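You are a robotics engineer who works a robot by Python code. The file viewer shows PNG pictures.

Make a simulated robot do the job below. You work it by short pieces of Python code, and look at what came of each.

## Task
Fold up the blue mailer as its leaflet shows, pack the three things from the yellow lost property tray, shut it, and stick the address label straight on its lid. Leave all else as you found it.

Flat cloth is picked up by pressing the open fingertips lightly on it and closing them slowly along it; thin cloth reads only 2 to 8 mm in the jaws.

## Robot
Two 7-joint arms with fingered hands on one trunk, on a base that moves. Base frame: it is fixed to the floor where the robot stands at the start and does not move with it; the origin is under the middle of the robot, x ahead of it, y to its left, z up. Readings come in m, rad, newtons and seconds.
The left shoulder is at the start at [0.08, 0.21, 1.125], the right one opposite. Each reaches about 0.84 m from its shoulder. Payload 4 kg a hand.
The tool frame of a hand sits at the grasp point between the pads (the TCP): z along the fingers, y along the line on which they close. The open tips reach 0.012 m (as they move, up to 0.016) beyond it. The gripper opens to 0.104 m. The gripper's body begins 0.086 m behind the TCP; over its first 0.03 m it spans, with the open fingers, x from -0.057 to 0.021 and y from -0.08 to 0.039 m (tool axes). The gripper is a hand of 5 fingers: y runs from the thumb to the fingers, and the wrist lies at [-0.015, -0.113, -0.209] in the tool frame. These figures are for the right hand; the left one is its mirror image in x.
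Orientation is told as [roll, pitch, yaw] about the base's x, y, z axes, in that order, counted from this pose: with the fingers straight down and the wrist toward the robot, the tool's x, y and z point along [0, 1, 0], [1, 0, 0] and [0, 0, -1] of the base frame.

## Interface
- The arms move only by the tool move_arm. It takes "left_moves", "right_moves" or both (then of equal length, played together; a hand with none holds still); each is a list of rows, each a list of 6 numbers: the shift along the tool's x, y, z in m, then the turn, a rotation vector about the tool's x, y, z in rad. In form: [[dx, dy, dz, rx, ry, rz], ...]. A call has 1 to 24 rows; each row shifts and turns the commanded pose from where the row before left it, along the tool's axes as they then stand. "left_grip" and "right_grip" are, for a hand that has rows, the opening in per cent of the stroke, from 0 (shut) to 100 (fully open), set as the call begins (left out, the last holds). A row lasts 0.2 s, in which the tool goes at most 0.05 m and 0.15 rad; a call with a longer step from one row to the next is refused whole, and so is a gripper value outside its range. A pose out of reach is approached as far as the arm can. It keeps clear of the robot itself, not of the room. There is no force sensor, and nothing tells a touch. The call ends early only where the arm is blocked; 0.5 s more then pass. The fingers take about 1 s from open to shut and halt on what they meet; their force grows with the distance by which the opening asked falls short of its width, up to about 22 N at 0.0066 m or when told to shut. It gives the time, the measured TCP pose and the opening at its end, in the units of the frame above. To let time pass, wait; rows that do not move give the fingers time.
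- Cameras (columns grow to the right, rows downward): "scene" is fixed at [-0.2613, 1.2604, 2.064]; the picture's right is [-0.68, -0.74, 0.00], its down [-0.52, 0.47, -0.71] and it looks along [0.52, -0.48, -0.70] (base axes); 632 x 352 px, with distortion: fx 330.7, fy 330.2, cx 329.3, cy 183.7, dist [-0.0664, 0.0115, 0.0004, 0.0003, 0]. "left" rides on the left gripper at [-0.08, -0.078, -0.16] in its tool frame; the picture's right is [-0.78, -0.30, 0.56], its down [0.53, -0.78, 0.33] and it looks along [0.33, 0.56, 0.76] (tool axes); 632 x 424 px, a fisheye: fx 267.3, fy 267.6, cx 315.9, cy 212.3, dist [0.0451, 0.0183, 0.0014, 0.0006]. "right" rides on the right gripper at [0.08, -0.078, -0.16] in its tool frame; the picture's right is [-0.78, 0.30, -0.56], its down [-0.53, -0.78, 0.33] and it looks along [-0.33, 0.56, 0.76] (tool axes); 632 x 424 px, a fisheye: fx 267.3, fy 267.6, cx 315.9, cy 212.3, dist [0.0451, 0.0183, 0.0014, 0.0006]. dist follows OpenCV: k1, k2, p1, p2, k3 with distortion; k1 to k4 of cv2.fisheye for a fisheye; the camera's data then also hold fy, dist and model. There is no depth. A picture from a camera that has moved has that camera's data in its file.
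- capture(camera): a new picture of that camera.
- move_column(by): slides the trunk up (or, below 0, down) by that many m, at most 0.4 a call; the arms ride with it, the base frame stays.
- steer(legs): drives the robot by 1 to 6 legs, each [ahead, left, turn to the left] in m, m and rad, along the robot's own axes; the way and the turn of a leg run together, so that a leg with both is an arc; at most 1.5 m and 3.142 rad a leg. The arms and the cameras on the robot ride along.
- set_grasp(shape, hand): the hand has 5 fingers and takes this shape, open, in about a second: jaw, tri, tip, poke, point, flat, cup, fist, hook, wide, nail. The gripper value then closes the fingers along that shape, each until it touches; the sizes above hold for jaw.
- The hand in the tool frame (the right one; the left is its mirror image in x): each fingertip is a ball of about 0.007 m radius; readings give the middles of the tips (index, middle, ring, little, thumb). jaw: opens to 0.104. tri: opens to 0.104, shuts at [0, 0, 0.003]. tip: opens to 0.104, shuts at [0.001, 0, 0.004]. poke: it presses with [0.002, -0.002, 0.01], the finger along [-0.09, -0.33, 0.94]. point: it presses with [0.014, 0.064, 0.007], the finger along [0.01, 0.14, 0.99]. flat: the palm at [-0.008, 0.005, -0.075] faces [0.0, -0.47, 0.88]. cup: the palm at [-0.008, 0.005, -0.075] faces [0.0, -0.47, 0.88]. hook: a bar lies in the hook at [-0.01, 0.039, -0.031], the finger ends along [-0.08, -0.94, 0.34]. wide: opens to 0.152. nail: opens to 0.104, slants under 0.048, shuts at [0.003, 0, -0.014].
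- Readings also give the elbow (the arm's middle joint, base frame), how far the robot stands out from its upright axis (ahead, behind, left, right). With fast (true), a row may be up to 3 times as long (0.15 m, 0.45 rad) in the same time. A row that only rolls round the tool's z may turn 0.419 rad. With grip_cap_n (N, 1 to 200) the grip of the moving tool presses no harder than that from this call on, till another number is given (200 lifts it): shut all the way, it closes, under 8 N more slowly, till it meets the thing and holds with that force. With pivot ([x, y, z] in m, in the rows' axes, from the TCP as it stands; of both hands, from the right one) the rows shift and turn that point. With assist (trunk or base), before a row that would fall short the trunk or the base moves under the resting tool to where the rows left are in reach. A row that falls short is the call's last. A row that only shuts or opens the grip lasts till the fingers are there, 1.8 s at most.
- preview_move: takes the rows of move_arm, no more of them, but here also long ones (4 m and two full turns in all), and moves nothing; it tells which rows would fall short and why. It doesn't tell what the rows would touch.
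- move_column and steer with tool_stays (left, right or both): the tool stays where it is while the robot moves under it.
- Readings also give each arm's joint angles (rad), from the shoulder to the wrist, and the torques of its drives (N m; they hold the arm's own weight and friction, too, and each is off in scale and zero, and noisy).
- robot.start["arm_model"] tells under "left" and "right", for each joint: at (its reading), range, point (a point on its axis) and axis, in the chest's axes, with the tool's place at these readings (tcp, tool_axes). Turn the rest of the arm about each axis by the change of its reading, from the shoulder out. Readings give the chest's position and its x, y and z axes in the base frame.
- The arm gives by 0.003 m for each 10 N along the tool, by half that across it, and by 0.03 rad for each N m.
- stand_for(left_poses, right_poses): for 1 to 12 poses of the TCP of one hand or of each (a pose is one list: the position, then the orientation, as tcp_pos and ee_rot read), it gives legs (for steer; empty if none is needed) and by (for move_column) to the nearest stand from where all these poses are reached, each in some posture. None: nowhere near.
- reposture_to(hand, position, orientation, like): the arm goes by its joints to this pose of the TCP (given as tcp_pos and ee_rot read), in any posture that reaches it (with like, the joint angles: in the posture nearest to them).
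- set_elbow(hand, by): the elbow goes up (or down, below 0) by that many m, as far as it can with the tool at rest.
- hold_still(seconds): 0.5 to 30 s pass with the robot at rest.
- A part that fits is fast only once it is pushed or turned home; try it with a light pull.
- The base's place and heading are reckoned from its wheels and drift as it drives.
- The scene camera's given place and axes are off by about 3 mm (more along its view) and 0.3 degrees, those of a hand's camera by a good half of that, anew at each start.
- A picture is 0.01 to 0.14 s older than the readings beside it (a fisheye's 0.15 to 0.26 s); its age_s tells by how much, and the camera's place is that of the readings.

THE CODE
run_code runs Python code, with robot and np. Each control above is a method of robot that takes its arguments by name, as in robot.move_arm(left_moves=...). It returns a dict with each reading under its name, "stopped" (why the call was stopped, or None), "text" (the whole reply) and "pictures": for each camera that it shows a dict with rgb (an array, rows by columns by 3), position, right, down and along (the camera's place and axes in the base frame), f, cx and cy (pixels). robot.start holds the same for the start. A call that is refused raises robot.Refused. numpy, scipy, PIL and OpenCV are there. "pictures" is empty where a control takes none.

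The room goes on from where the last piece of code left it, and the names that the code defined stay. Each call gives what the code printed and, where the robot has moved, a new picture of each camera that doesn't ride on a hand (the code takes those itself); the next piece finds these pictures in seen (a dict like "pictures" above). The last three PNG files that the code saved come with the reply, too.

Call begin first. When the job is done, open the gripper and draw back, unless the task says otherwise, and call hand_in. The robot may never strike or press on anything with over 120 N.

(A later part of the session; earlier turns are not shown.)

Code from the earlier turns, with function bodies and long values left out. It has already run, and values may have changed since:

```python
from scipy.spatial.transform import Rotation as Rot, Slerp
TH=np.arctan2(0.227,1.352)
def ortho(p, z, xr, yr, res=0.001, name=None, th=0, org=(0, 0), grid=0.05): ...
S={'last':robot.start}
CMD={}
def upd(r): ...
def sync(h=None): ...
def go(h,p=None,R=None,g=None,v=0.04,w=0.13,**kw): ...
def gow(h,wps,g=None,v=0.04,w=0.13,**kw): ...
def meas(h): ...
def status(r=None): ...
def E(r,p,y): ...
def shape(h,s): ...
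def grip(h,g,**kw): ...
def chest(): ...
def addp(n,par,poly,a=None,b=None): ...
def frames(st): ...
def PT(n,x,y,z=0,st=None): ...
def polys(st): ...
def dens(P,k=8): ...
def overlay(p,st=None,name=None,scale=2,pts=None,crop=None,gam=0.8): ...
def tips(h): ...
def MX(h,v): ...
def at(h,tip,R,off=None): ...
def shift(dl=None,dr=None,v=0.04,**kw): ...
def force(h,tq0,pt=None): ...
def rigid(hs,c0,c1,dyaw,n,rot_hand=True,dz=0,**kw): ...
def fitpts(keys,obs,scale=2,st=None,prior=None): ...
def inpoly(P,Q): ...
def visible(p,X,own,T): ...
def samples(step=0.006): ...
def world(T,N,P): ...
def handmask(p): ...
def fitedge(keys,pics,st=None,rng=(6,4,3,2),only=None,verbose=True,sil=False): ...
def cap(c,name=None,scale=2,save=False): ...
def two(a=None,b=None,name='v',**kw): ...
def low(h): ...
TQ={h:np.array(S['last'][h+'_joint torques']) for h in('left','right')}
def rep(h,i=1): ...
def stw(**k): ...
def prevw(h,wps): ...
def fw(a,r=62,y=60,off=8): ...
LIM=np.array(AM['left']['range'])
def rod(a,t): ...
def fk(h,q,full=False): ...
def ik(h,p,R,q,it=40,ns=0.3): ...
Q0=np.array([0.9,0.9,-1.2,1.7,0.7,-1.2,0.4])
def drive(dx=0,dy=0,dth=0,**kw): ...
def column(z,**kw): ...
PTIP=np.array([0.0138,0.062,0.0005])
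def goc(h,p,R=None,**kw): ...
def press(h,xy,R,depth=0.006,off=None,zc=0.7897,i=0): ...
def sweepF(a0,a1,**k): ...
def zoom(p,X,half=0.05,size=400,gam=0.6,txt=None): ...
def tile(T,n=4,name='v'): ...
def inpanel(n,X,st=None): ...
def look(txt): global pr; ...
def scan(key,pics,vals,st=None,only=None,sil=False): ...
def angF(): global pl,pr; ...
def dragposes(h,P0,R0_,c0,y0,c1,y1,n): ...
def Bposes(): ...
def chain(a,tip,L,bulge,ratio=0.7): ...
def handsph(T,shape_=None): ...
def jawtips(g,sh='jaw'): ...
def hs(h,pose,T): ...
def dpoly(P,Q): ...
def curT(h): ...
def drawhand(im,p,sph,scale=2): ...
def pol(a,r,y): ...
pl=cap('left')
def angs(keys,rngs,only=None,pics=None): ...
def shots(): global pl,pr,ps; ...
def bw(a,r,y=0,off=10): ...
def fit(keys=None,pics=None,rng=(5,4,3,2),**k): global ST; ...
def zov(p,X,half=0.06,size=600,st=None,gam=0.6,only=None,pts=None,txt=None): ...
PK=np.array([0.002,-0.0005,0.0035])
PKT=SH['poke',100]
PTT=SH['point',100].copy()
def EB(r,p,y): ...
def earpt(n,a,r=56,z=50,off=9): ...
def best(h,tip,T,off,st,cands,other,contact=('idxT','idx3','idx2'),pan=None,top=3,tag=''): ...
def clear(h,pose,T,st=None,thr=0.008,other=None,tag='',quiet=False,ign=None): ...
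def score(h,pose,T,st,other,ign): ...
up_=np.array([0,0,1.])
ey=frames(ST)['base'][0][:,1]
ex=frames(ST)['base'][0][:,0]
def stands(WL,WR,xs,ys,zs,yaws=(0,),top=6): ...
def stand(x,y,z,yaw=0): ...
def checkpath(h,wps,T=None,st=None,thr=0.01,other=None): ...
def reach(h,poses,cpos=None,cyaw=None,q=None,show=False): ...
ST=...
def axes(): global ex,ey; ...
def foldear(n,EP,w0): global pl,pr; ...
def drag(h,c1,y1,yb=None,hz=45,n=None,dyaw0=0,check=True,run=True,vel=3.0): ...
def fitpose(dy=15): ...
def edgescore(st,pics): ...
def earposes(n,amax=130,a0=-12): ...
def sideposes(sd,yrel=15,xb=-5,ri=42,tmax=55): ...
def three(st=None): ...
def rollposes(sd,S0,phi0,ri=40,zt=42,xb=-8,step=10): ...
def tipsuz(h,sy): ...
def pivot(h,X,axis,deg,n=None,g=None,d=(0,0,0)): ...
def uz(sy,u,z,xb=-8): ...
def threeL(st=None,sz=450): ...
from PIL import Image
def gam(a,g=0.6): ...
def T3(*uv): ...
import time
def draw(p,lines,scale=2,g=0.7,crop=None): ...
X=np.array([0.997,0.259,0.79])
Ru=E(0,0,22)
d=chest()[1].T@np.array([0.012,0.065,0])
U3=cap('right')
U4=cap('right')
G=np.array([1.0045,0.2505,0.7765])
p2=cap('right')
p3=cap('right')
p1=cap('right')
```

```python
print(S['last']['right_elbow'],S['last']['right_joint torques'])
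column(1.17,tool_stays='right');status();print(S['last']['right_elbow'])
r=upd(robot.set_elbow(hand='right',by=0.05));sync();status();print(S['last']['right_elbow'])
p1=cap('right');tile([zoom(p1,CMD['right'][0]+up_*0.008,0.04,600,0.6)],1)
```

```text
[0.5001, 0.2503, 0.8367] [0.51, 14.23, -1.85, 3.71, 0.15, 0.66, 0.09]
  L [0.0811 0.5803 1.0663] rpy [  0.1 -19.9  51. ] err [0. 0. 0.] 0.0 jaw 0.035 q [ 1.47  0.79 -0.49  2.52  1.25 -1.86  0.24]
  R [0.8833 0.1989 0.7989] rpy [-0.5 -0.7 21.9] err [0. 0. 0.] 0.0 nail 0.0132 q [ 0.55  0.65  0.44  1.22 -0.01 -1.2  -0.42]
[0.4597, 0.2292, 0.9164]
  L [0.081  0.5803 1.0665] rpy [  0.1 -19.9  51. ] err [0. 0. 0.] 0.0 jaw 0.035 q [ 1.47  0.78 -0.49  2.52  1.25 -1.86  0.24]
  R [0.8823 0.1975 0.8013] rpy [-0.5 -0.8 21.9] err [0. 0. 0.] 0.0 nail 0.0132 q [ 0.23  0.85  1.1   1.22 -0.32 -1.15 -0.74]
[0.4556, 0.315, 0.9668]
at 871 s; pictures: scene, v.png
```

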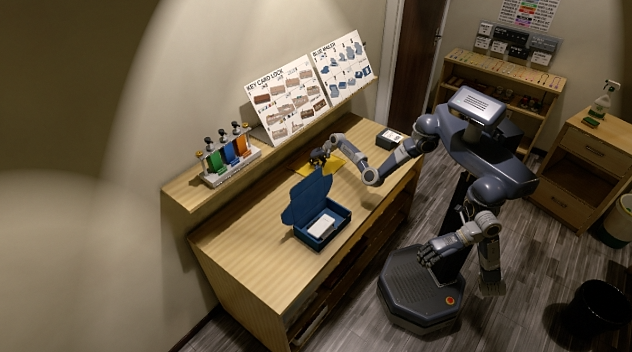

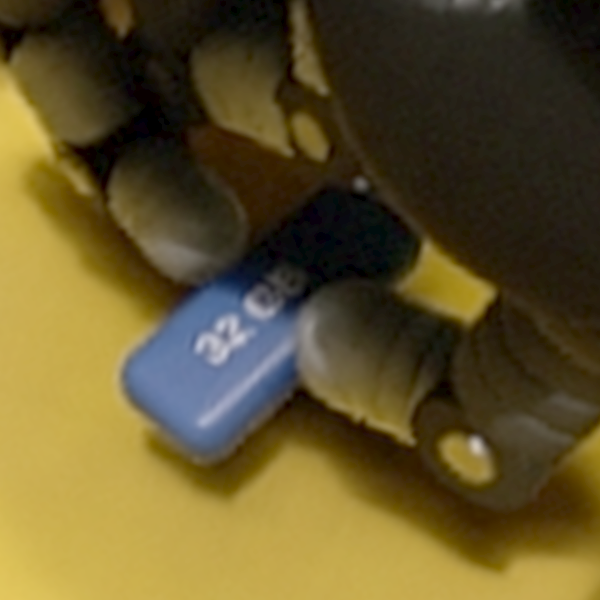

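```python
def elb(h):
    return Rot.from_euler('z',-TH).as_matrix()@np.array(S['last'][h+'_elbow']) if abs(TH)<1 else Rot.from_euler('z',-TH,degrees=True).as_matrix()@np.array(S['last'][h+'_elbow'])
print(TH,elb('right'))
r=upd(robot.set_elbow(hand='right',by=-0.06));sync();print(elb('right'),S['last']['right_joint angles'])
for p,yw in (([0.86,0.19,0.812],45),([0.82,0.19,0.82],70),([0.74,0.19,0.84],85)):
    go('right',p,E(0,0,yw),v=0.015,w=0.08);print(elb('right'),S['last']['right_joint angles'],S['last']['right_finger_gap'])
```

```text
0.16634786139430371 [0.5015 0.2352 0.9668]
[0.4928 0.1573 0.9232] [0.51, 0.656, 0.503, 1.22, -0.038, -1.199, -0.449]
[0.5081 0.1449 0.9292] [0.628, 0.686, 0.478, 1.204, 0.206, -1.412, -0.892] 0.0135
[0.5179 0.129  0.9287] [0.709, 0.702, 0.426, 1.192, 0.365, -1.677, -1.267] 0.0135
[0.4847 0.1246 0.9053] [0.681, 0.571, 0.403, 1.468, 0.473, -1.946, -1.374] 0.013
at 878 s; pictures: scene
```

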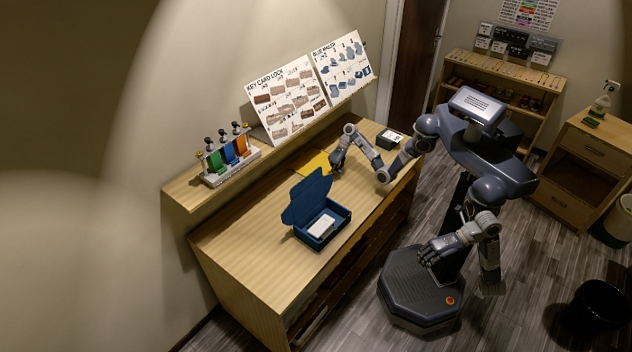

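```python
r=upd(robot.set_elbow(hand='right',by=-0.03));sync();print(elb('right'),S['last']['right_joint angles'],r['stopped'])
r=upd(robot.set_elbow(hand='right',by=0.015));sync();print(elb('right'),S['last']['right_joint angles'],r['stopped']);status()
```

```text
[0.4815 0.0923 0.9022] [0.871, 0.545, 0.126, 1.466, 0.62, -1.892, -1.276] None
[0.4856 0.1511 0.9148] [0.552, 0.613, 0.606, 1.468, 0.351, -1.981, -1.454] None
  L [0.0811 0.5806 1.0666] rpy [  0.1 -19.9  51. ] err [0. 0. 0.] 0.0 jaw 0.035 q [ 1.47  0.78 -0.49  2.52  1.25 -1.86  0.24]
  R [0.7403 0.1926 0.8384] rpy [-0.2 -0.3 84.9] err [0. 0. 0.] 0.0 nail 0.0129 q [ 0.55  0.61  0.61  1.47  0.35 -1.98 -1.45]
at 880 s; pictures: scene
```

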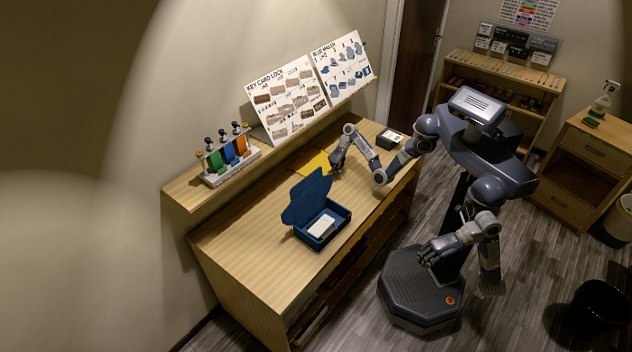

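```python
r=upd(robot.set_elbow(hand='right',by=-0.03));sync()
column(1.22,tool_stays='right');print(elb('right'),S['last']['right_joint angles'])
for p,yw in (([0.70,0.22,0.85],80),([0.64,0.26,0.86],80),([0.58,0.31,0.875],80)):
    go('right',p,E(0,0,yw),v=0.015,w=0.08);print(elb('right'),S['last']['right_joint angles'],S['last']['right_finger_gap'])
pr=cap('right');ST.update(x=0.59,y=0.518);fit(['x','y','yaw','lid','tuck'],[pr],rng=(10,6,4,3,2));axes();overlay(pr,name='v');None
```

```text
[0.4668 0.1306 0.9461] [0.623, 0.517, 0.497, 1.388, 0.431, -1.838, -1.477]
[0.423  0.131  0.9332] [0.483, 0.374, 0.504, 1.625, 0.476, -1.819, -1.269] 0.0133
[0.3739 0.1118 0.9223] [0.325, 0.211, 0.457, 1.841, 0.524, -1.768, -1.061] 0.0133
[0.3472 0.091  0.9188] [0.162, 0.103, 0.347, 2.002, 0.489, -1.684, -0.806] 0.0133
edge {'x': 0.5918, 'y': 0.5149, 'yaw': -3.2, 'lid': -1.1, 'tuck': 0.3} n 432 med 0.26
at 887 s; pictures: scene, v.png
```

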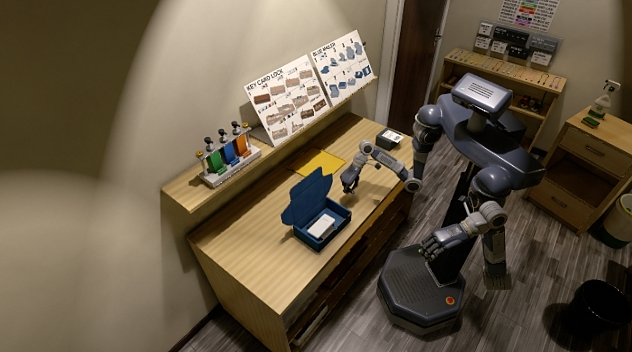

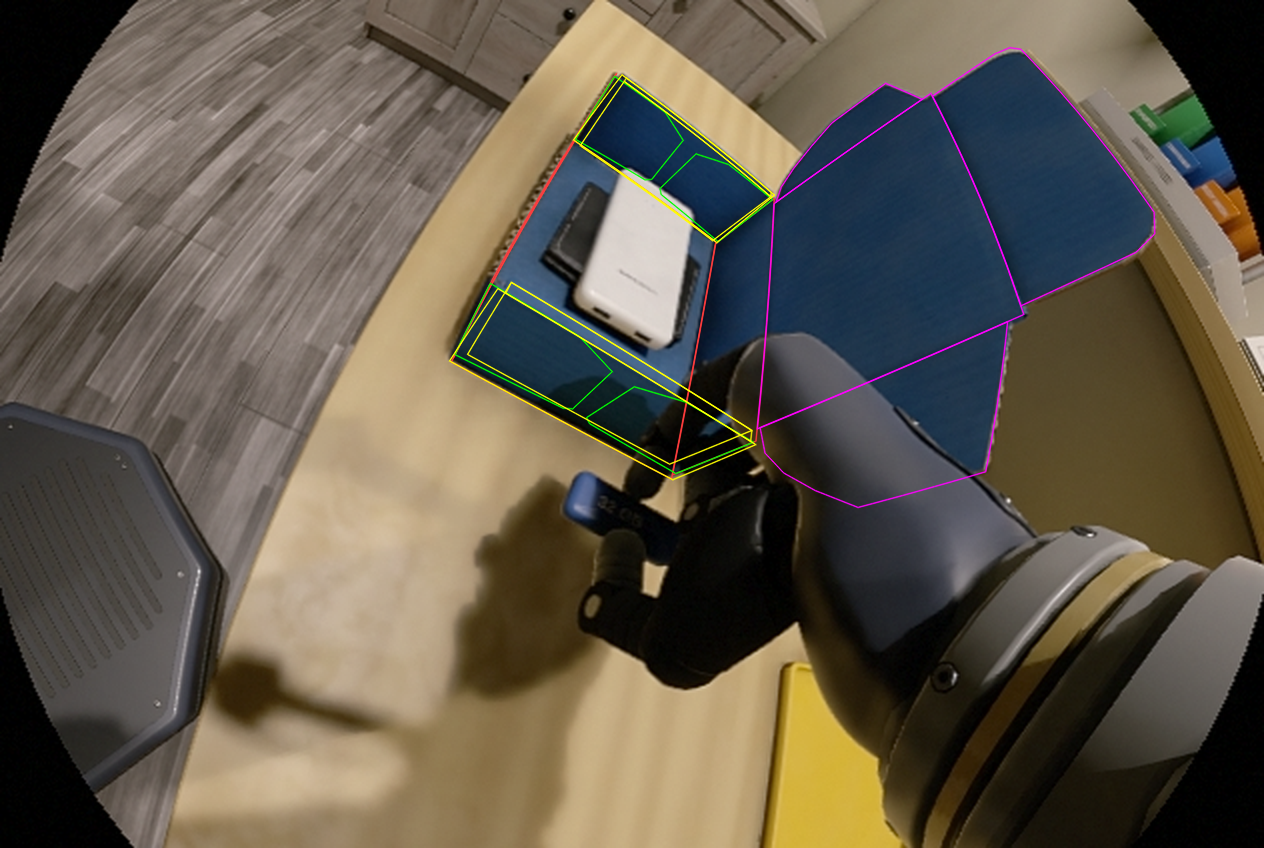

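```python
Rq=EB(0,0,65);Q=PT('base',-5,5,0);Q[2]=0.8135
w=[(np.array([0.565,0.38,0.885]),Rq),(np.array([0.572,0.51,0.885]),Rq),(Q+up_*0.03,Rq)]
checkpath('right',w+[(Q,Rq)],thr=0.03);prevw('right',w+[(Q,Rq)])
gow('right',w,v=0.018,w=0.08);print(elb('right'));sync('right');go('right',Q+up_*0.008,Rq,v=0.008);TQ['right']=np.array(S['last']['right_joint torques'])
go('right',Q,Rq,v=0.003);rep('right');p1=cap('right');status()
tile([zoom(p1,Q,0.07,600,0.6)],1)
```

```text
right path {'wR': ('palm', 26, 0), 'lid': ('palm', 22, 14), 'B': ('lit1', 27, 15)}
right every row is in reach
[0.3904 0.1765 0.9378]
r cmd [0.587  0.5202 0.8135] err [ 1.  -1.2  2.5] tipz [829.1 874.9 882.3 886.4 831. ] F [0.5 1.3 1.3]
  L [0.0802 0.5797 1.1142] rpy [ -0.1 -19.9  51.1] err [-0.9  0.1 -0.8] 0.1 jaw 0.035 q [ 1.47  0.79 -0.49  2.52  1.25 -1.86  0.24]
  R [0.5881 0.519  0.816 ] rpy [-0.1  0.1 61.8] err [ 1.  -1.2  2.5] 0.1 nail 0.0134 q [-0.14  0.41  0.1   1.4   0.02 -1.16 -0.09]
at 893 s; pictures: scene, v.png
```

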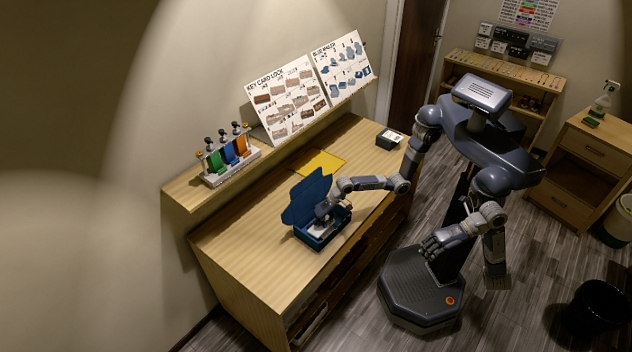

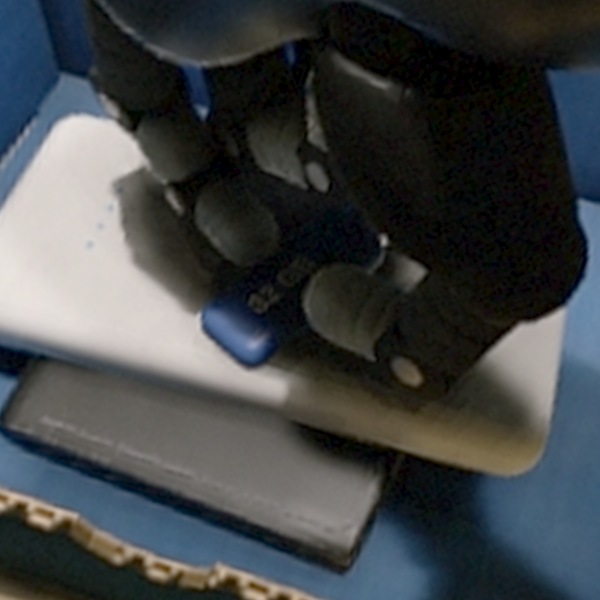

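```python
go('right',Q-up_*0.001,v=0.003);grip('right',28);go('right',Q+up_*0.03,v=0.01);grip('right',40,grip_cap_n=200)
gow('right',[(Q+up_*0.09-ex*0.02,None),(np.array([0.53,0.38,0.95]),E(0,0,60))],v=0.03);sync('right')
pr=cap('right');fit(['x','y','yaw','lid','tuck'],[pr]);axes()
Image.fromarray(gam(pr['rgb'],0.7)).resize((1264,848),Image.LANCZOS).save('v.png');status()
```

```text
edge {'x': 0.592, 'y': 0.5169, 'yaw': -3.9, 'lid': -2.1, 'tuck': -0.3} n 443 med 0.35
  L [0.0804 0.5796 1.1142] rpy [ -0.1 -19.9  51.1] err [-0.7 -0.1 -0.8] 0.1 jaw 0.035 q [ 1.47  0.79 -0.49  2.52  1.25 -1.86  0.24]
  R [0.5303 0.3792 0.9514] rpy [-0.2  0.  59.9] err [0. 0. 0.] 0.0 nail 0.0408 q [-0.1   0.26  0.13  2.16  0.04 -1.77 -0.1 ]
at 899 s; pictures: scene, v.png
```

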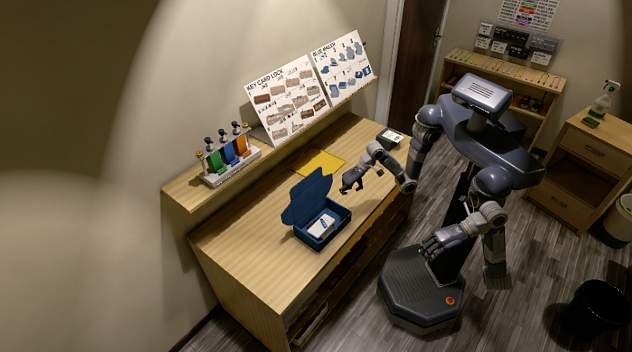

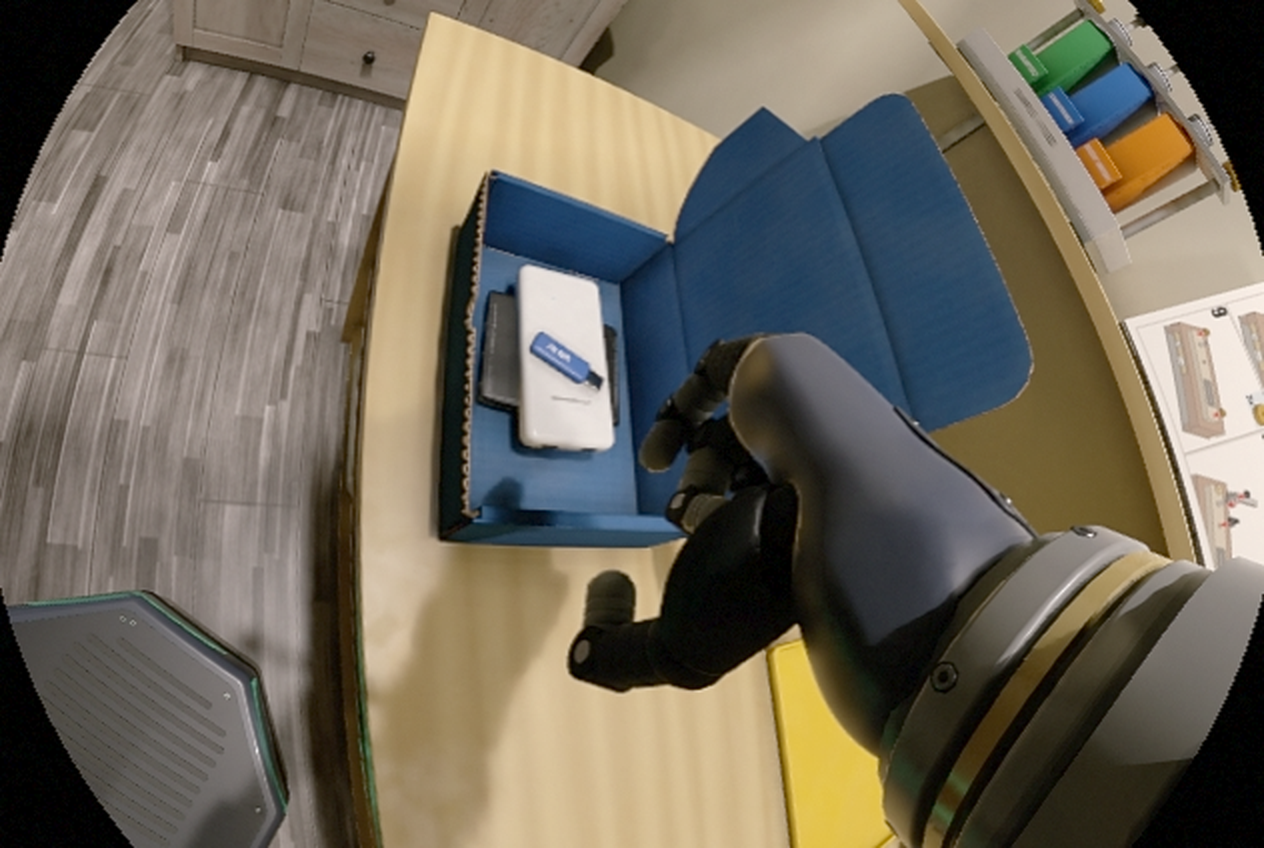

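```python
print(PTIP,PTT,PK)
print(PT('wR',240,-153,-8.5,stw(wR=0)),PT('wR',240,-153,-8.5,stw(wR=90)),PT('lid',297.4,0),PT('tuck',362.5,0))
def AZ(h,a,e,rho=0):
    # tool z at azimuth a (rel. box; mirrored for left), e below horizontal; rho=0 thumb up, 90 palm down
    a_,e_,r_=np.radians([a,e,rho])
    z=np.array([np.cos(a_)*np.cos(e_),np.sin(a_)*np.cos(e_),-np.sin(e_)]);y0=np.array([np.sin(a_),-np.cos(a_),0]);x0=np.cross(y0,z)
    y=y0*np.cos(r_)+x0*np.sin(r_)
    if h=='left': z[1]*=-1;y[1]*=-1
    R=np.stack([np.cross(y,z),y,z],1)
    return Rot.from_euler('z',ST['yaw'],degrees=True).as_matrix()@R
print(AZ('right',0,90,90).round(2),EB(0,0,0).round(2),AZ('left',0,90,90).round(2))
PC=np.array(PTT[0]);print(PC)
def wingposes(h,ths,a0,a1,e,rho,r=44,xb=243,out=8.5,e1=None):
    n,sy=('wR',-1) if h=='right' else ('wL',1);W=[]
    for th in ths:
        f=np.clip(th/124,0,1.1);R=AZ(h,a0+(a1-a0)*f,e+((e1 if e1 is not None else e)-e)*f,rho)
        W.append(at(h,PT(n,xb,sy*(109+r),-out,stw(**{n:th})),R,PC))
    return W
def holdpose(h,yb,r=10,yw=0):
    return PT('tuck',297.4+r,yb,0),EB(0,0,yw)
HA=holdpose('left',-45);oth=hs('left',HA,jawtips(3))
ths=[0,30,60,90,124];res=[]
for a0 in (100,115):
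  for a1 in (20,45):
    for e in (15,35,50):
      for rho in (0,25):
        W=wingposes('right',ths,a0,a1,e,rho)
        cl=[min([(d,n,p_) for n,p_,d in clear('right',w_,PTT,stw(wR=t),thr=0.03,other=oth,quiet=True,ign={'wR':['idxT','idx3']})]+[(30,'','')]) for w_,t in zip(W,ths)]
        rc=max((reach('right',W,[cx,0.52,1.2],0),cx) for cx in (0.05,0.12))
        print(a0,a1,e,rho,rc,min(cl),[c[0] for c in cl])
print([ (cx,cz,reach('left',[HA],[cx,0.52,cz],0)) for cx in (0.05,0.12) for cz in (1.15,1.2,1.3)])
```

```text
[0.0138 0.062  0.0005] [[ 0.0138  0.062   0.0005]
 [-0.0096 -0.0072 -0.057 ]
 [-0.0254 -0.0097 -0.0629]
 [-0.0375 -0.0099 -0.0668]
 [ 0.0179  0.0313 -0.0271]] [ 0.002  -0.0005  0.0035]
[0.674  0.3579 0.9464] [0.6241 0.3969 0.9497] [0.6796 0.5109 1.0042] [0.684  0.5106 1.0691]
[[ 0.07  1.    0.  ]
 [ 1.   -0.07 -0.  ]
 [ 0.    0.   -1.  ]] [[ 0.07  1.    0.  ]
 [ 1.   -0.07  0.  ]
 [ 0.    0.   -1.  ]] [[ 0.07  1.    0.  ]
 [ 1.   -0.07 -0.  ]
 [-0.    0.   -1.  ]]
[0.0138 0.062  0.0005]
100 20 15 0 (np.float64(-0.54), 0.12) (-1, 'wR', 'idx2') [-1, 3, 7, 10, 14]
100 20 15 25 (np.float64(-0.54), 0.12) (0, 'wR', 'idx2') [0, 4, 8, 11, 15]
100 20 35 0 (np.float64(-0.18), 0.05) (-2, 'wR', 'idx2') [-2, 1, 5, 8, 12]
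100 20 35 25 (np.float64(-0.009), 0.05) (-1, 'wR', 'idx2') [-1, 2, 6, 10, 13]
100 20 50 0 (np.float64(0.02), 0.05) (-5, 'wR', 'idx2') [-5, -1, 3, 6, 7]
100 20 50 25 (np.float64(-0.19), 0.05) (-3, 'wR', 'idx2') [-3, 1, 4, 7, 11]
100 45 15 0 (np.float64(-0.54), 0.12) (-1, 'wR', 'idx2') [-1, 5, 11, 16, 19]
100 45 15 25 (np.float64(-0.54), 0.12) (0, 'wR', 'idx2') [0, 6, 12, 16, 20]
100 45 35 0 (np.float64(-0.23), 0.05) (-2, 'wR', 'idx2') [-2, 3, 9, 13, 17]
100 45 35 25 (np.float64(-0.54), 0.12) (-1, 'wR', 'idx2') [-1, 4, 10, 14, 18]
100 45 50 0 (np.float64(0.09), 0.05) (-5, 'wR', 'idx2') [-5, 1, 6, 9, 13]
100 45 50 25 (np.float64(-0.17), 0.05) (-3, 'wR', 'idx2') [-3, 3, 7, 11, 15]
115 20 15 0 (np.float64(-0.54), 0.12) (4, 'wR', 'idx2') [4, 7, 9, 12, 14]
115 20 15 25 (np.float64(-0.12), 0.05) (5, 'wR', 'idx2') [5, 8, 10, 12, 15]
115 20 35 0 (np.float64(-0.13), 0.05) (3, 'wR', 'idx2') [3, 5, 7, 10, 12]
115 20 35 25 (np.float64(-0.012), 0.05) (4, 'wR', 'idx2') [4, 6, 8, 11, 13]
115 20 50 0 (np.float64(0.04), 0.05) (0, 'wR', 'idx2') [0, 3, 5, 6, 7]
115 20 50 25 (np.float64(-0.22), 0.05) (2, 'wR', 'idx2') [2, 4, 6, 8, 11]
115 45 15 0 (np.float64(-0.54), 0.12) (4, 'wR', 'idx2') [4, 9, 13, 16, 19]
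115 45 15 25 (np.float64(-0.12), 0.05) (5, 'wR', 'idx2') [5, 10, 14, 17, 20]
115 45 35 0 (np.float64(-0.21), 0.05) (3, 'wR', 'idx2') [3, 7, 11, 14, 17]
115 45 35 25 (np.float64(-0.54), 0.12) (4, 'wR', 'idx2') [4, 8, 12, 15, 18]
115 45 50 0 (np.float64(0.11), 0.05) (0, 'wR', 'idx2') [0, 4, 7, 10, 13]
115 45 50 25 (np.float64(-0.13), 0.05) (2, 'wR', 'idx2') [2, 6, 9, 12, 15]
[(0.05, 1.15, np.float64(0.53)), (0.05, 1.2, np.float64(0.59)), (0.05, 1.3, np.float64(0.73)), (0.12, 1.15, np.float64(0.46)), (0.12, 1.2, np.float64(0.5)), (0.12, 1.3, np.float64(0.58))]
at 899 s; pictures: none, as the robot has not moved
```

```python
t0=time.time();res=[]
for (a0,a1,e,rho) in ((115,45,25,10),(115,45,40,25),(112,55,20,30),(112,35,35,0)):
    W=wingposes('right',ths,a0,a1,e,rho)
    for cx,cy,cw in [(cx,cy,cw) for cx in (-0.04,0.04,0.11) for cy in (0.15,0.3,0.45) for cw in (0,20,40)]:
        a=reach('left',[HA],[cx,cy,1.2],cw)
        if a<0.2: continue
        b=reach('right',W,[cx,cy,1.2],cw);res.append((min(a,b),a0,a1,e,rho,cx,cy,cw,a,b))
for r in sorted(res)[::-1][:14]: print(np.array(r))
print(time.time()-t0)
```

```text
[  0.11 112.    35.    35.     0.    -0.04   0.3    0.     0.78   0.11]
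[  0.04 112.    35.    35.     0.    -0.04   0.45   0.     0.62   0.04]
[ -0.009 115.     45.     25.     10.      0.04    0.3    20.      0.77   -0.009]
[ -0.021 115.     45.     40.     25.      0.11    0.3    40.      0.76   -0.021]
[ -0.03 112.    35.    35.     0.     0.04   0.15  20.     0.77  -0.03]
[ -0.033 115.     45.     40.     25.     -0.04    0.15    0.      0.72   -0.033]
[ -0.04 115.    45.    40.    25.    -0.04   0.3    0.     0.78  -0.04]
[ -0.041 115.     45.     40.     25.      0.11    0.3    20.      0.69   -0.041]
[ -0.064 112.     35.     35.      0.      0.11    0.45   40.      0.59   -0.064]
[ -0.072 115.     45.     25.     10.     -0.04    0.15    0.      0.72   -0.072]
[ -0.09 112.    35.    35.     0.     0.04   0.3    0.     0.68  -0.09]
[ -0.1  115.    45.    25.    10.    -0.04   0.45   0.     0.62  -0.1 ]
[ -0.11 112.    35.    35.     0.     0.04   0.45   0.     0.61  -0.11]
[ -0.121 112.     35.     35.      0.      0.04    0.15    0.      0.74   -0.121]
3.9565982818603516
at 899 s; pictures: none, as the robot has not moved
```

```python
print(LIM.T,Q0)
for (a0,a1,e,rho) in ((115,45,25,10),(112,35,35,0)):
    W=wingposes('right',ths,a0,a1,e,rho);print(reach('right',W,[0.0,0.3,1.2],10,show=True))
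    print(reach('right',W[::-1],[0.0,0.3,1.2],10,show=True))
```

```text
[[-1.8675 -1.1519 -2.5656  0.0349 -2.8623 -2.0071 -3.002 ]
 [ 1.8675  2.1642  2.5656  2.5656  2.8623  2.0071  3.002 ]] [ 0.9  0.9 -1.2  1.7  0.7 -1.2  0.4]
[ 0.44  0.76 -0.56  0.86  1.68 -1.14 -0.31] e 0.000 elbow [0.3  0.05 0.97]
[ 0.54  0.45 -0.64  1.35  1.34 -0.82  0.05] e 0.000 elbow [0.22 0.05 0.92]
[ 0.45  0.23 -0.68  1.61  0.67 -0.53  0.64] e 0.000 elbow [0.16 0.08 0.9 ]
[-0.08  0.18 -0.43  1.62 -0.5  -0.55  1.75] e 0.000 elbow [0.15 0.11 0.9 ]
[-0.52  0.4  -0.27  1.36 -1.04 -0.99  2.36] e 0.000 elbow [0.19 0.17 0.92]
-0.27
[-0.42  0.41 -0.42  1.36 -1.   -1.03  2.38] e 0.000 elbow [0.2  0.16 0.92]
[-0.14  0.18 -0.35  1.62 -0.49 -0.55  1.73] e 0.000 elbow [0.15 0.11 0.9 ]
[ 0.31  0.21 -0.52  1.61  0.68 -0.55  0.59] e 0.000 elbow [0.16 0.09 0.9 ]
[ 0.48  0.43 -0.54  1.35  1.31 -0.85  0.04] e 0.000 elbow [0.21 0.06 0.92]
[ 0.41  0.75 -0.48  0.86  1.63 -1.17 -0.31] e 0.000 elbow [0.3  0.05 0.97]
-0.29
[ 0.58  0.79 -0.84  1.17  1.41 -1.    0.19] e 0.000 elbow [0.29 0.01 0.98]
[ 0.66  0.56 -0.96  1.56  0.81 -0.82  0.81] e 0.000 elbow [0.24 0.02 0.94]
[ 0.39  0.38 -0.86  1.72  0.04 -0.89  1.46] e 0.000 elbow [0.21 0.07 0.92]
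[-0.1   0.44 -0.65  1.6  -0.51 -1.16  2.01] e 0.000 elbow [0.22 0.13 0.92]
[-0.62  0.68 -0.27  1.17 -0.85 -1.42  2.37] e 0.000 elbow [0.24 0.23 0.95]
-0.05
[-0.72  0.67 -0.1   1.17 -0.94 -1.37  2.33] e 0.000 elbow [0.22 0.24 0.95]
[-0.59  0.37 -0.    1.6  -0.62 -1.05  1.82] e 0.000 elbow [0.18 0.17 0.91]
[-0.34  0.28  0.05  1.72  0.02 -0.9   1.13] e 0.000 elbow [0.17 0.14 0.91]
[-0.06  0.39  0.06  1.56  0.64 -1.07  0.48] e 0.000 elbow [0.21 0.13 0.92]
[ 0.14  0.66 -0.01  1.17  0.98 -1.29  0.06] e 0.000 elbow [0.28 0.11 0.95]
-0.39
at 899 s; pictures: none, as the robot has not moved
```

```python
res=[]
for (a0,a1,e,rho) in ((115,60,35,0),(115,60,35,20),(112,50,40,0),(115,70,25,0),(118,60,45,10)):
    W=wingposes('right',ths,a0,a1,e,rho)
    for cx,cy,cw,cz in [(cx,cy,cw,cz) for cx in (-0.1,-0.05,0.0) for cy in (0.3,0.4,0.5) for cw in (-15,0,15) for cz in (1.15,1.25)]:
        a=reach('left',[HA],[cx,cy,cz],cw)
        if a<0.2: continue
        b=reach('right',W,[cx,cy,cz],cw);res.append((min(a,b),a0,a1,e,rho,cx,cy,cz,cw,a,b))
np.set_printoptions(linewidth=160)
for r in sorted(res)[::-1][:16]: print(np.array(r))
```

```text
[  0.42 112.    50.    40.     0.    -0.05   0.3    1.15   0.     0.67   0.42]
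[  0.38 118.    60.    45.    10.    -0.05   0.3    1.15   0.     0.67   0.38]
[  0.38 112.    50.    40.     0.    -0.05   0.4    1.15   0.     0.62   0.38]
[  0.36 118.    60.    45.    10.     0.     0.5    1.15   0.     0.62   0.36]
[  0.34 118.    60.    45.    10.     0.     0.3    1.15   0.     0.65   0.34]
[  0.33 115.    60.    35.     0.    -0.05   0.3    1.15   0.     0.67   0.33]
[  0.33 112.    50.    40.     0.     0.     0.5    1.15 -15.     0.53   0.33]
[  0.32 118.    60.    45.    10.     0.     0.4    1.15   0.     0.62   0.32]
[  0.32 118.    60.    45.    10.    -0.05   0.4    1.15   0.     0.62   0.32]
[  0.32 112.    50.    40.     0.     0.     0.4    1.15 -15.     0.57   0.32]
[  0.29 115.    60.    35.     0.    -0.05   0.5    1.15   0.     0.29   0.29]
[  0.29 115.    60.    35.     0.    -0.05   0.4    1.15   0.     0.62   0.29]
[  0.29 112.    50.    40.     0.     0.     0.5    1.15   0.     0.62   0.29]
[  0.29 112.    50.    40.     0.     0.     0.3    1.15   0.     0.65   0.29]
[  0.29 112.    50.    40.     0.    -0.05   0.5    1.15   0.     0.29   0.4 ]
[  0.27 118.    60.    45.    10.     0.     0.3    1.15  15.     0.66   0.27]
at 899 s; pictures: none, as the robot has not moved
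```

```python
for h,o,yb in (('right','left',-45),('left','right',45)):
    W=wingposes(h,ths,118,60,45,10);print(reach(h,W,[0,0.555,1.15],-4),reach(o,[holdpose(o,yb)],[0,0.555,1.15],-4))
c,C=chest()
go('right',c+C@[0.40,-0.27,-0.17],E(0,-15,55),g=100);shape('right','jaw')
stand(0.0,0.2,1.22,-4);status()
stand(0.0,0.555,1.15,-4);status();print(elb('left'),elb('right'))
```

```text
0.25 0.61
0.23 0.62
chest [-0.0006  0.1997  1.218 ] -3.8
  L [0.3515 0.4708 1.1142] rpy [ -0.1 -19.9  -7.1] err [0. 0. 0.] 0.0 jaw 0.035 q [ 1.47  0.79 -0.49  2.52  1.25 -1.86  0.24]
  R [ 0.3822 -0.0963  1.0462] rpy [  0.2 -14.8  -3.2] err [0. 0. 0.] 0.0 jaw 0.0963 q [ 0.15  0.39  0.33  2.42  0.3  -1.95 -0.28]
chest [-0.0006  0.5591  1.1505] -3.5
  L [0.3496 0.8345 1.0478] rpy [  0.  -19.9  -7. ] err [0. 0. 0.] 0.0 jaw 0.035 q [ 1.47  0.79 -0.49  2.52  1.26 -1.86  0.24]
  R [0.3833 0.2677 0.9774] rpy [ -0.1 -14.8  -2.9] err [0. 0. 0.] 0.0 jaw 0.0963 q [ 0.15  0.39  0.33  2.42  0.3  -1.95 -0.28]
[0.1154 0.9631 0.9272] [0.1601 0.3339 0.8664]
at 909 s; pictures: scene
```

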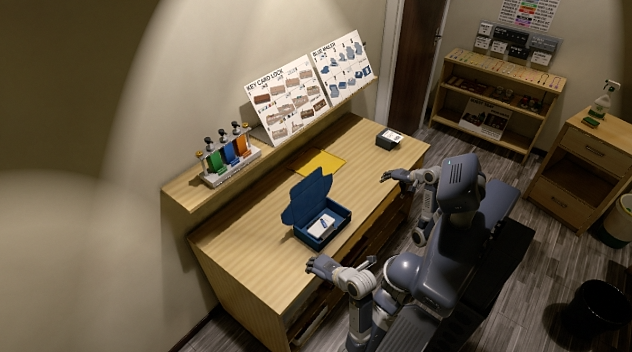

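```python
R0_=E(0,0,0);QZ=Rot.from_euler('z',TH).as_matrix()
def repost(h,p,R,like):
    rpy=Rot.from_matrix(QZ@R@R0_.T).as_euler('xyz')
    r=upd(robot.reposture_to(hand=h,position=[float(v) for v in QZ@np.array(p)],orientation=[float(v) for v in rpy],like=[float(v) for v in like]));sync(h)
    if r['stopped']: print('STOP',r['stopped'])
print(Rot.from_matrix(QZ@meas('right')[1]@R0_.T).as_euler('xyz'),S['last']['right_ee_rot'])
repost('right',[0.48,0.32,1.0],AZ('right',40,60,45),[0.8,0.8,-1.1,1.8,0.6,-1.3,0.6])
shape('right','point');print(curT('right'))
goc('left',[0.50,0.68,1.05],E(0,-15,-15));status();print(elb('right'))
shots();fit(['x','y','yaw','lid','tuck','B','F'],rng=(12,8,5,3,2));axes();two()
```

```text
[-0.001 -0.258  0.115] [-0.001, -0.258, 0.115]
[[ 0.0145  0.0624  0.0011]
 [-0.0088 -0.0084 -0.0519]
 [-0.0249 -0.0098 -0.0563]
 [-0.0357 -0.0103 -0.0617]
 [ 0.0182  0.0328 -0.0275]]
  L [0.4993 0.6793 1.0494] rpy [ -0.  -15.1 -14.9] err [-0.7 -0.7 -0.6] 0.1 jaw 0.035 q [ 0.78  1.19 -0.96  2.1   0.79 -1.63  0.68]
  R [0.4798 0.3198 1.001 ] rpy [ 21.9 -20.6 -13. ] err [-0.5 -0.1  0.4] 0.3 point 0.0001 q [ 1.35  1.71 -1.7   2.2   0.6  -0.68  1.65]
[0.0933 0.0471 1.1947]
edge {'x': 0.5915, 'y': 0.5225, 'yaw': -2.9, 'lid': -1.7, 'tuck': -33.2, 'B': 88.3, 'F': 83.3} n 944 med 0.64
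at 920 s; pictures: scene, v.png
```

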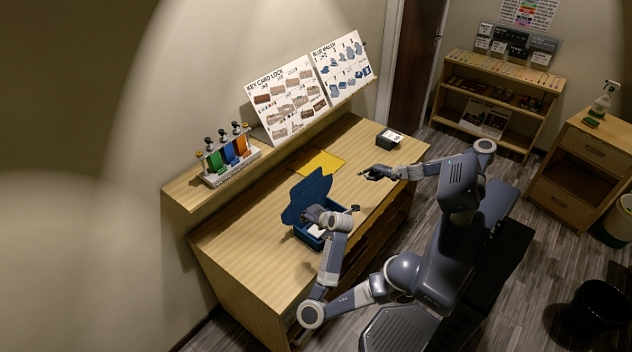

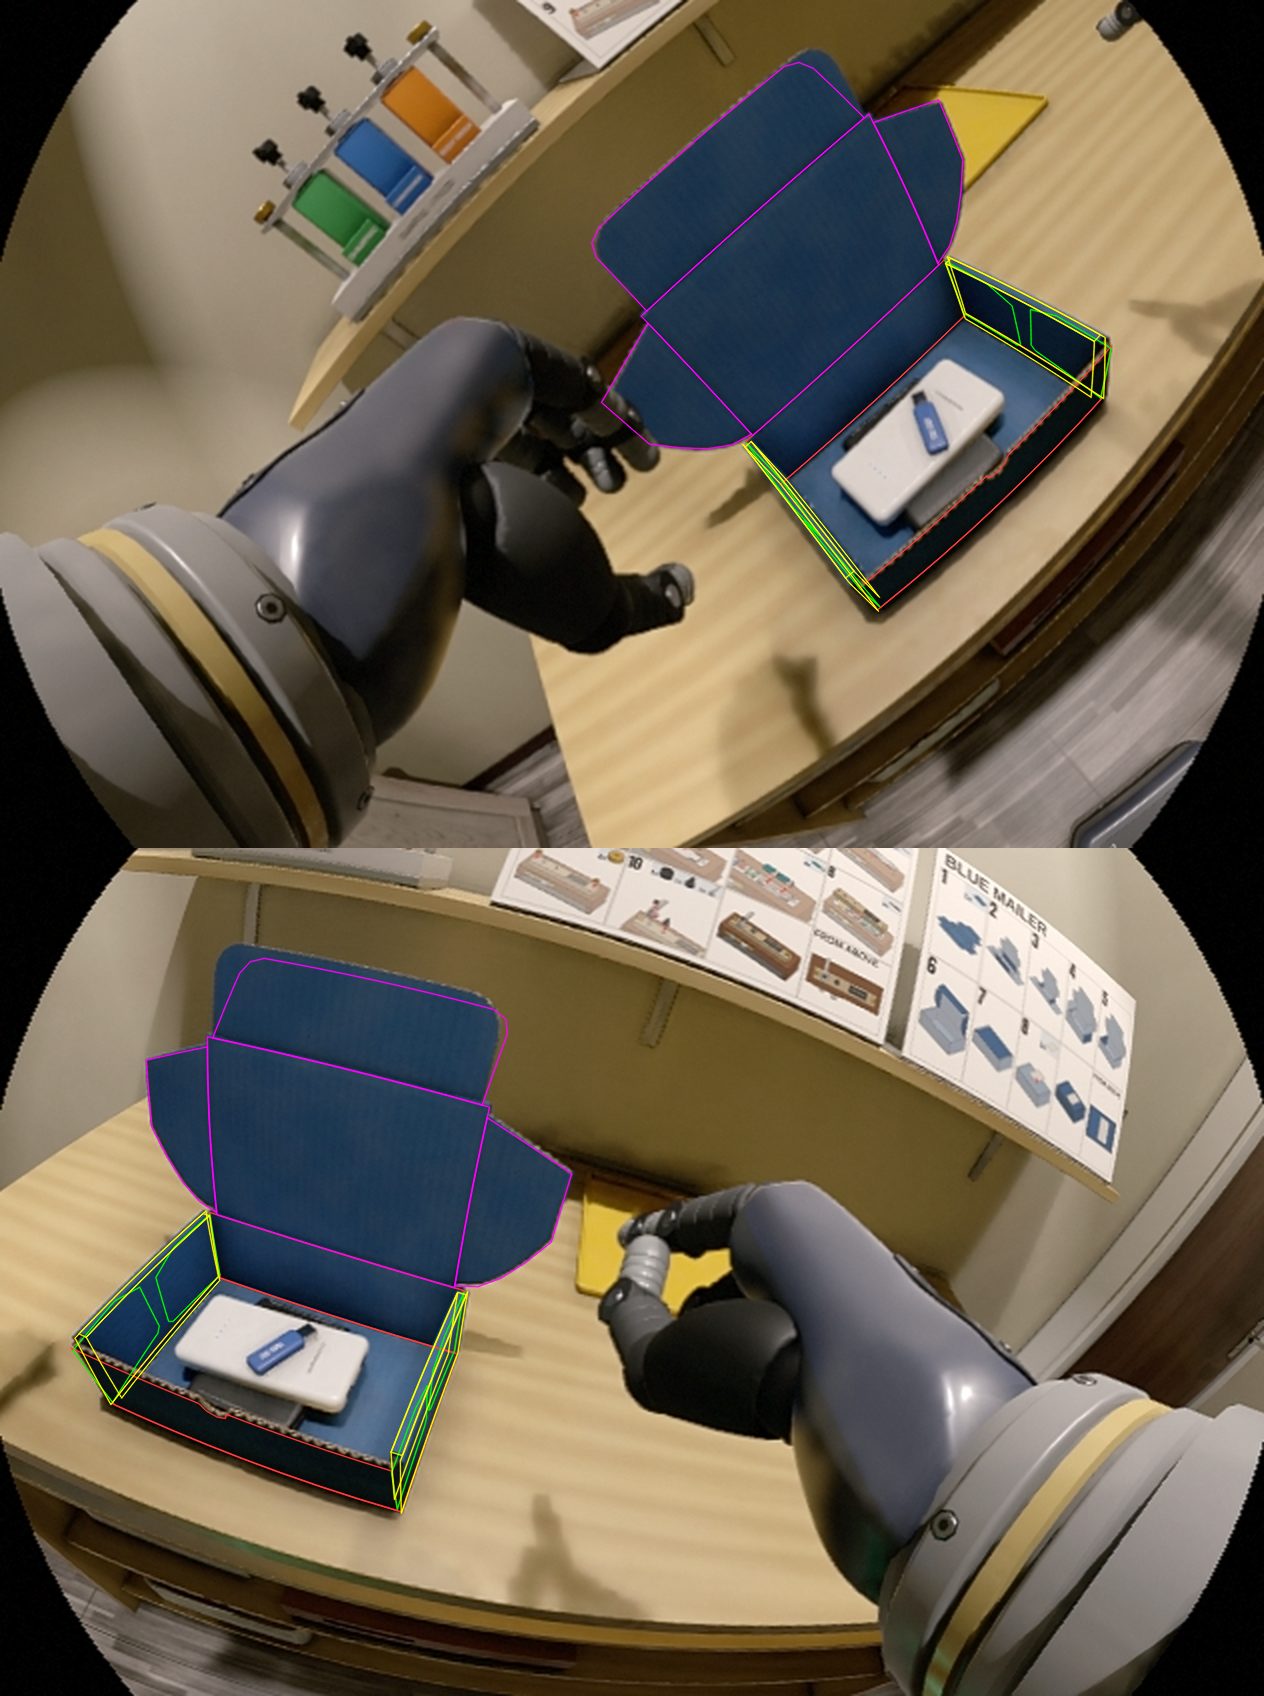

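```python
ST.update(tuck=0,F=87)
for p in (pl,pr): fit(['x','y','yaw','lid'],[p])
fit(['x','y','yaw','lid','B']);fit(['tuck','F','wL','wR'],rng=(3,2,2));axes()
r=upd(robot.set_elbow(hand='right',by=-0.15));sync();print(elb('right'),S['last']['right_joint angles'])
HA=holdpose('left',-45)
wl=[(np.array([0.58,0.60,1.10]),E(0,-5,-5)),(HA[0]+up_*0.085,HA[1]),HA]
checkpath('left',wl,T=jawtips(35),thr=0.02);prevw('left',wl)
W=wingposes('right',[-15,0,30,60,90,124],118,60,45,10)
pre=(W[0][0]+ey*-0.05+up_*0.02,W[0][1])
checkpath('right',[(pre[0]-ex*0.06-ey*0.03,pre[1]),pre,W[0]],thr=0.03);prevw('right',[(pre[0]-ex*0.06-ey*0.03,pre[1]),pre]+W)
```

```text
edge {'x': 0.5887, 'y': 0.5222, 'yaw': -2.7, 'lid': -1.9} n 455 med 0.28
edge {'x': 0.5922, 'y': 0.523, 'yaw': -2.8, 'lid': -2.4} n 551 med 0.45
edge {'x': 0.591, 'y': 0.5224, 'yaw': -2.9, 'lid': -1.1, 'B': 87.9} n 996 med 0.69
edge {'tuck': 0.3, 'F': 85.0, 'wL': -0.4, 'wR': -0.1} n 983 med 0.75
[0.0871 0.0613 1.0488] [1.358, 1.236, -1.463, 2.197, 0.705, -0.977, 1.136]
left path {'tuck': ('idxT', 14, 16), 'lid': ('idxT', 18, 19)}
left every row is in reach
right path {'wR': ('thT', 2, 16)}
right right hand would fall short: row 2, 3 (row 2: joint 4 at its end (1 is at the shoulder); short by 0.023 m and 0.0 rad; another posture of the arm reaches the last pose; with assist the robot looks for a place from which the rows are in reach)
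at 921 s; pictures: scene
```

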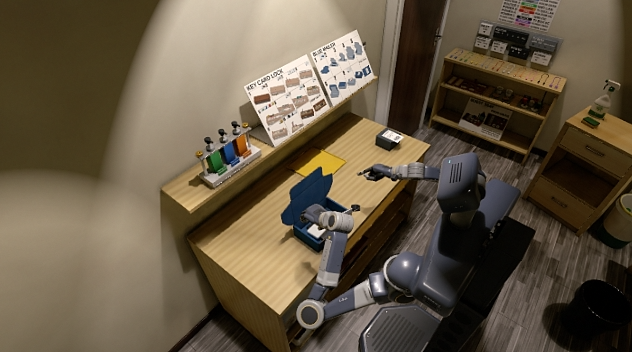

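```python
print(np.array(PKT))
PC=np.array(PKT[0]);oth=hs('left',HA,jawtips(3));res=[]
ths=[-12,0,30,60,90,124]
for a0 in (90,100,110):
  for a1 in (35,50):
    for e in (15,30,45):
      for rho in (0,25):
        W=wingposes('right',ths,a0,a1,e,rho)
        cl=[min([(d,n,p_) for n,p_,d in clear('right',w_,PKT,stw(wR=max(t,0)),thr=0.03,other=oth,quiet=True,ign={'wR':['idxT','idx3','idx2']})]+[(30,'','')]) for w_,t in zip(W,ths)]
        rc=[reach('right',W,[cx,0.555,1.15],-4) for cx in (-0.04,0.0,0.04)]
        print(a0,a1,e,rho,np.array(rc),min(cl),[c[0] for c in cl])
```

```text
[[ 0.0016  0.      0.0033]
 [-0.0086 -0.0045 -0.0457]
 [-0.0252 -0.0076 -0.0551]
 [-0.037  -0.0082 -0.0607]
 [ 0.007  -0.0017 -0.0408]]
90 35 15 0 [-0.22 -0.29 -0.23] (-4, 'wR', 'th2') [-4, 4, 3, 5, 10, 17]
90 35 15 25 [-0.076 -0.54  -0.35 ] (-1, 'wR', 'th2') [-1, 7, 6, 8, 13, 20]
90 35 30 0 [0.18 0.1  0.02] (-6, 'wR', 'th3') [-6, 0, 0, 0, 5, 12]
90 35 30 25 [-0.049 -0.22  -0.2  ] (-3, 'wR', 'th3') [-3, 4, 4, 6, 10, 17]
90 35 45 0 [0.59 0.53 0.44] (-7, 'wR', 'th3') [-7, -2, -4, -4, -2, 5]
90 35 45 25 [0.26 0.26 0.18] (-8, 'wR', 'th3') [-8, -1, -1, 2, 5, 12]
90 50 15 0 [-0.06 -0.13 -0.15] (-4, 'wR', 'th2') [-4, 4, 3, 7, 14, 23]
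90 50 15 25 [-0.076 -0.31  -0.26 ] (-1, 'wR', 'th2') [-1, 7, 7, 10, 17, 25]
90 50 30 0 [0.32 0.25 0.15] (-6, 'wR', 'th3') [-6, 0, -1, 2, 8, 17]
90 50 30 25 [-0.049 -0.05  -0.09 ] (-3, 'wR', 'th3') [-3, 4, 4, 7, 14, 22]
90 50 45 0 [0.59 0.67 0.61] (-7, 'wR', 'th3') [-7, -2, -4, -4, 2, 10]
90 50 45 25 [0.26 0.39 0.31] (-8, 'wR', 'th3') [-8, -1, -1, 3, 9, 17]
100 35 15 0 [-0.114 -0.32  -0.24 ] (-3, 'wR', 'th2') [-3, 3, 3, 7, 11, 17]
100 35 15 25 [-0.342 -0.213 -0.38 ] (0, 'wR', 'th2') [0, 7, 7, 10, 14, 20]
100 35 30 0 [-0.109  0.08   0.01 ] (-8, 'wR', 'th2') [-8, -1, -1, 1, 6, 12]
100 35 30 25 [-0.277 -0.074 -0.22 ] (-3, 'wR', 'th2') [-3, 3, 4, 7, 11, 17]
100 35 45 0 [0.19 0.52 0.45] (-8, 'wR', 'th2') [-8, -4, -4, -4, -1, 5]
100 35 45 25 [-0.088  0.2    0.16 ] (-6, 'wR', 'th2') [-6, -1, 0, 2, 6, 12]
100 50 15 0 [-0.114 -0.17  -0.17 ] (-3, 'wR', 'th2') [-3, 3, 4, 9, 15, 23]
100 50 15 25 [-0.342 -0.213 -0.28 ] (0, 'wR', 'th2') [0, 7, 7, 12, 18, 25]
100 50 30 0 [-0.109  0.21   0.14 ] (-8, 'wR', 'th2') [-8, -1, -1, 3, 9, 17]
100 50 30 25 [-0.277 -0.074 -0.12 ] (-3, 'wR', 'th2') [-3, 3, 5, 8, 15, 22]
100 50 45 0 [0.19 0.64 0.62] (-8, 'wR', 'th2') [-8, -4, -4, -3, 3, 10]
100 50 45 25 [-0.088  0.27   0.29 ] (-6, 'wR', 'th2') [-6, -1, 0, 4, 10, 17]
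110 35 15 0 [-0.366 -0.179 -0.27 ] (1, 'wR', 'th2') [1, 3, 5, 8, 12, 17]
110 35 15 25 [-0.649 -0.52  -0.22 ] (3, 'wR', 'th2') [3, 6, 8, 11, 15, 20]
110 35 30 0 [-0.265 -0.108 -0.   ] (-5, 'wR', 'th2') [-5, -1, -1, 2, 7, 12]
110 35 30 25 [-0.44  -0.284 -0.096] (0, 'wR', 'th2') [0, 4, 5, 8, 12, 17]
110 35 45 0 [-0.093  0.27   0.45 ] (-9, 'wR', 'th2') [-9, -4, -4, -4, 0, 5]
110 35 45 25 [-0.338 -0.118  0.12 ] (-5, 'wR', 'th2') [-5, -2, 1, 3, 7, 12]
110 50 15 0 [-0.366 -0.179 -0.2  ] (1, 'wR', 'th2') [1, 3, 5, 10, 16, 23]
110 50 15 25 [-0.649 -0.52  -0.22 ] (3, 'wR', 'th2') [3, 6, 9, 13, 19, 25]
110 50 30 0 [-0.265 -0.108  0.12 ] (-5, 'wR', 'th2') [-5, -1, 0, 5, 10, 17]
110 50 30 25 [-0.44  -0.284 -0.096] (0, 'wR', 'th2') [0, 4, 6, 10, 15, 22]
110 50 45 0 [-0.093  0.27   0.61 ] (-9, 'wR', 'th2') [-9, -4, -5, -2, 3, 10]
110 50 45 25 [-0.338 -0.118  0.25 ] (-5, 'wR', 'th2') [-5, -2, 1, 5, 11, 17]
at 921 s; pictures: none, as the robot has not moved
```

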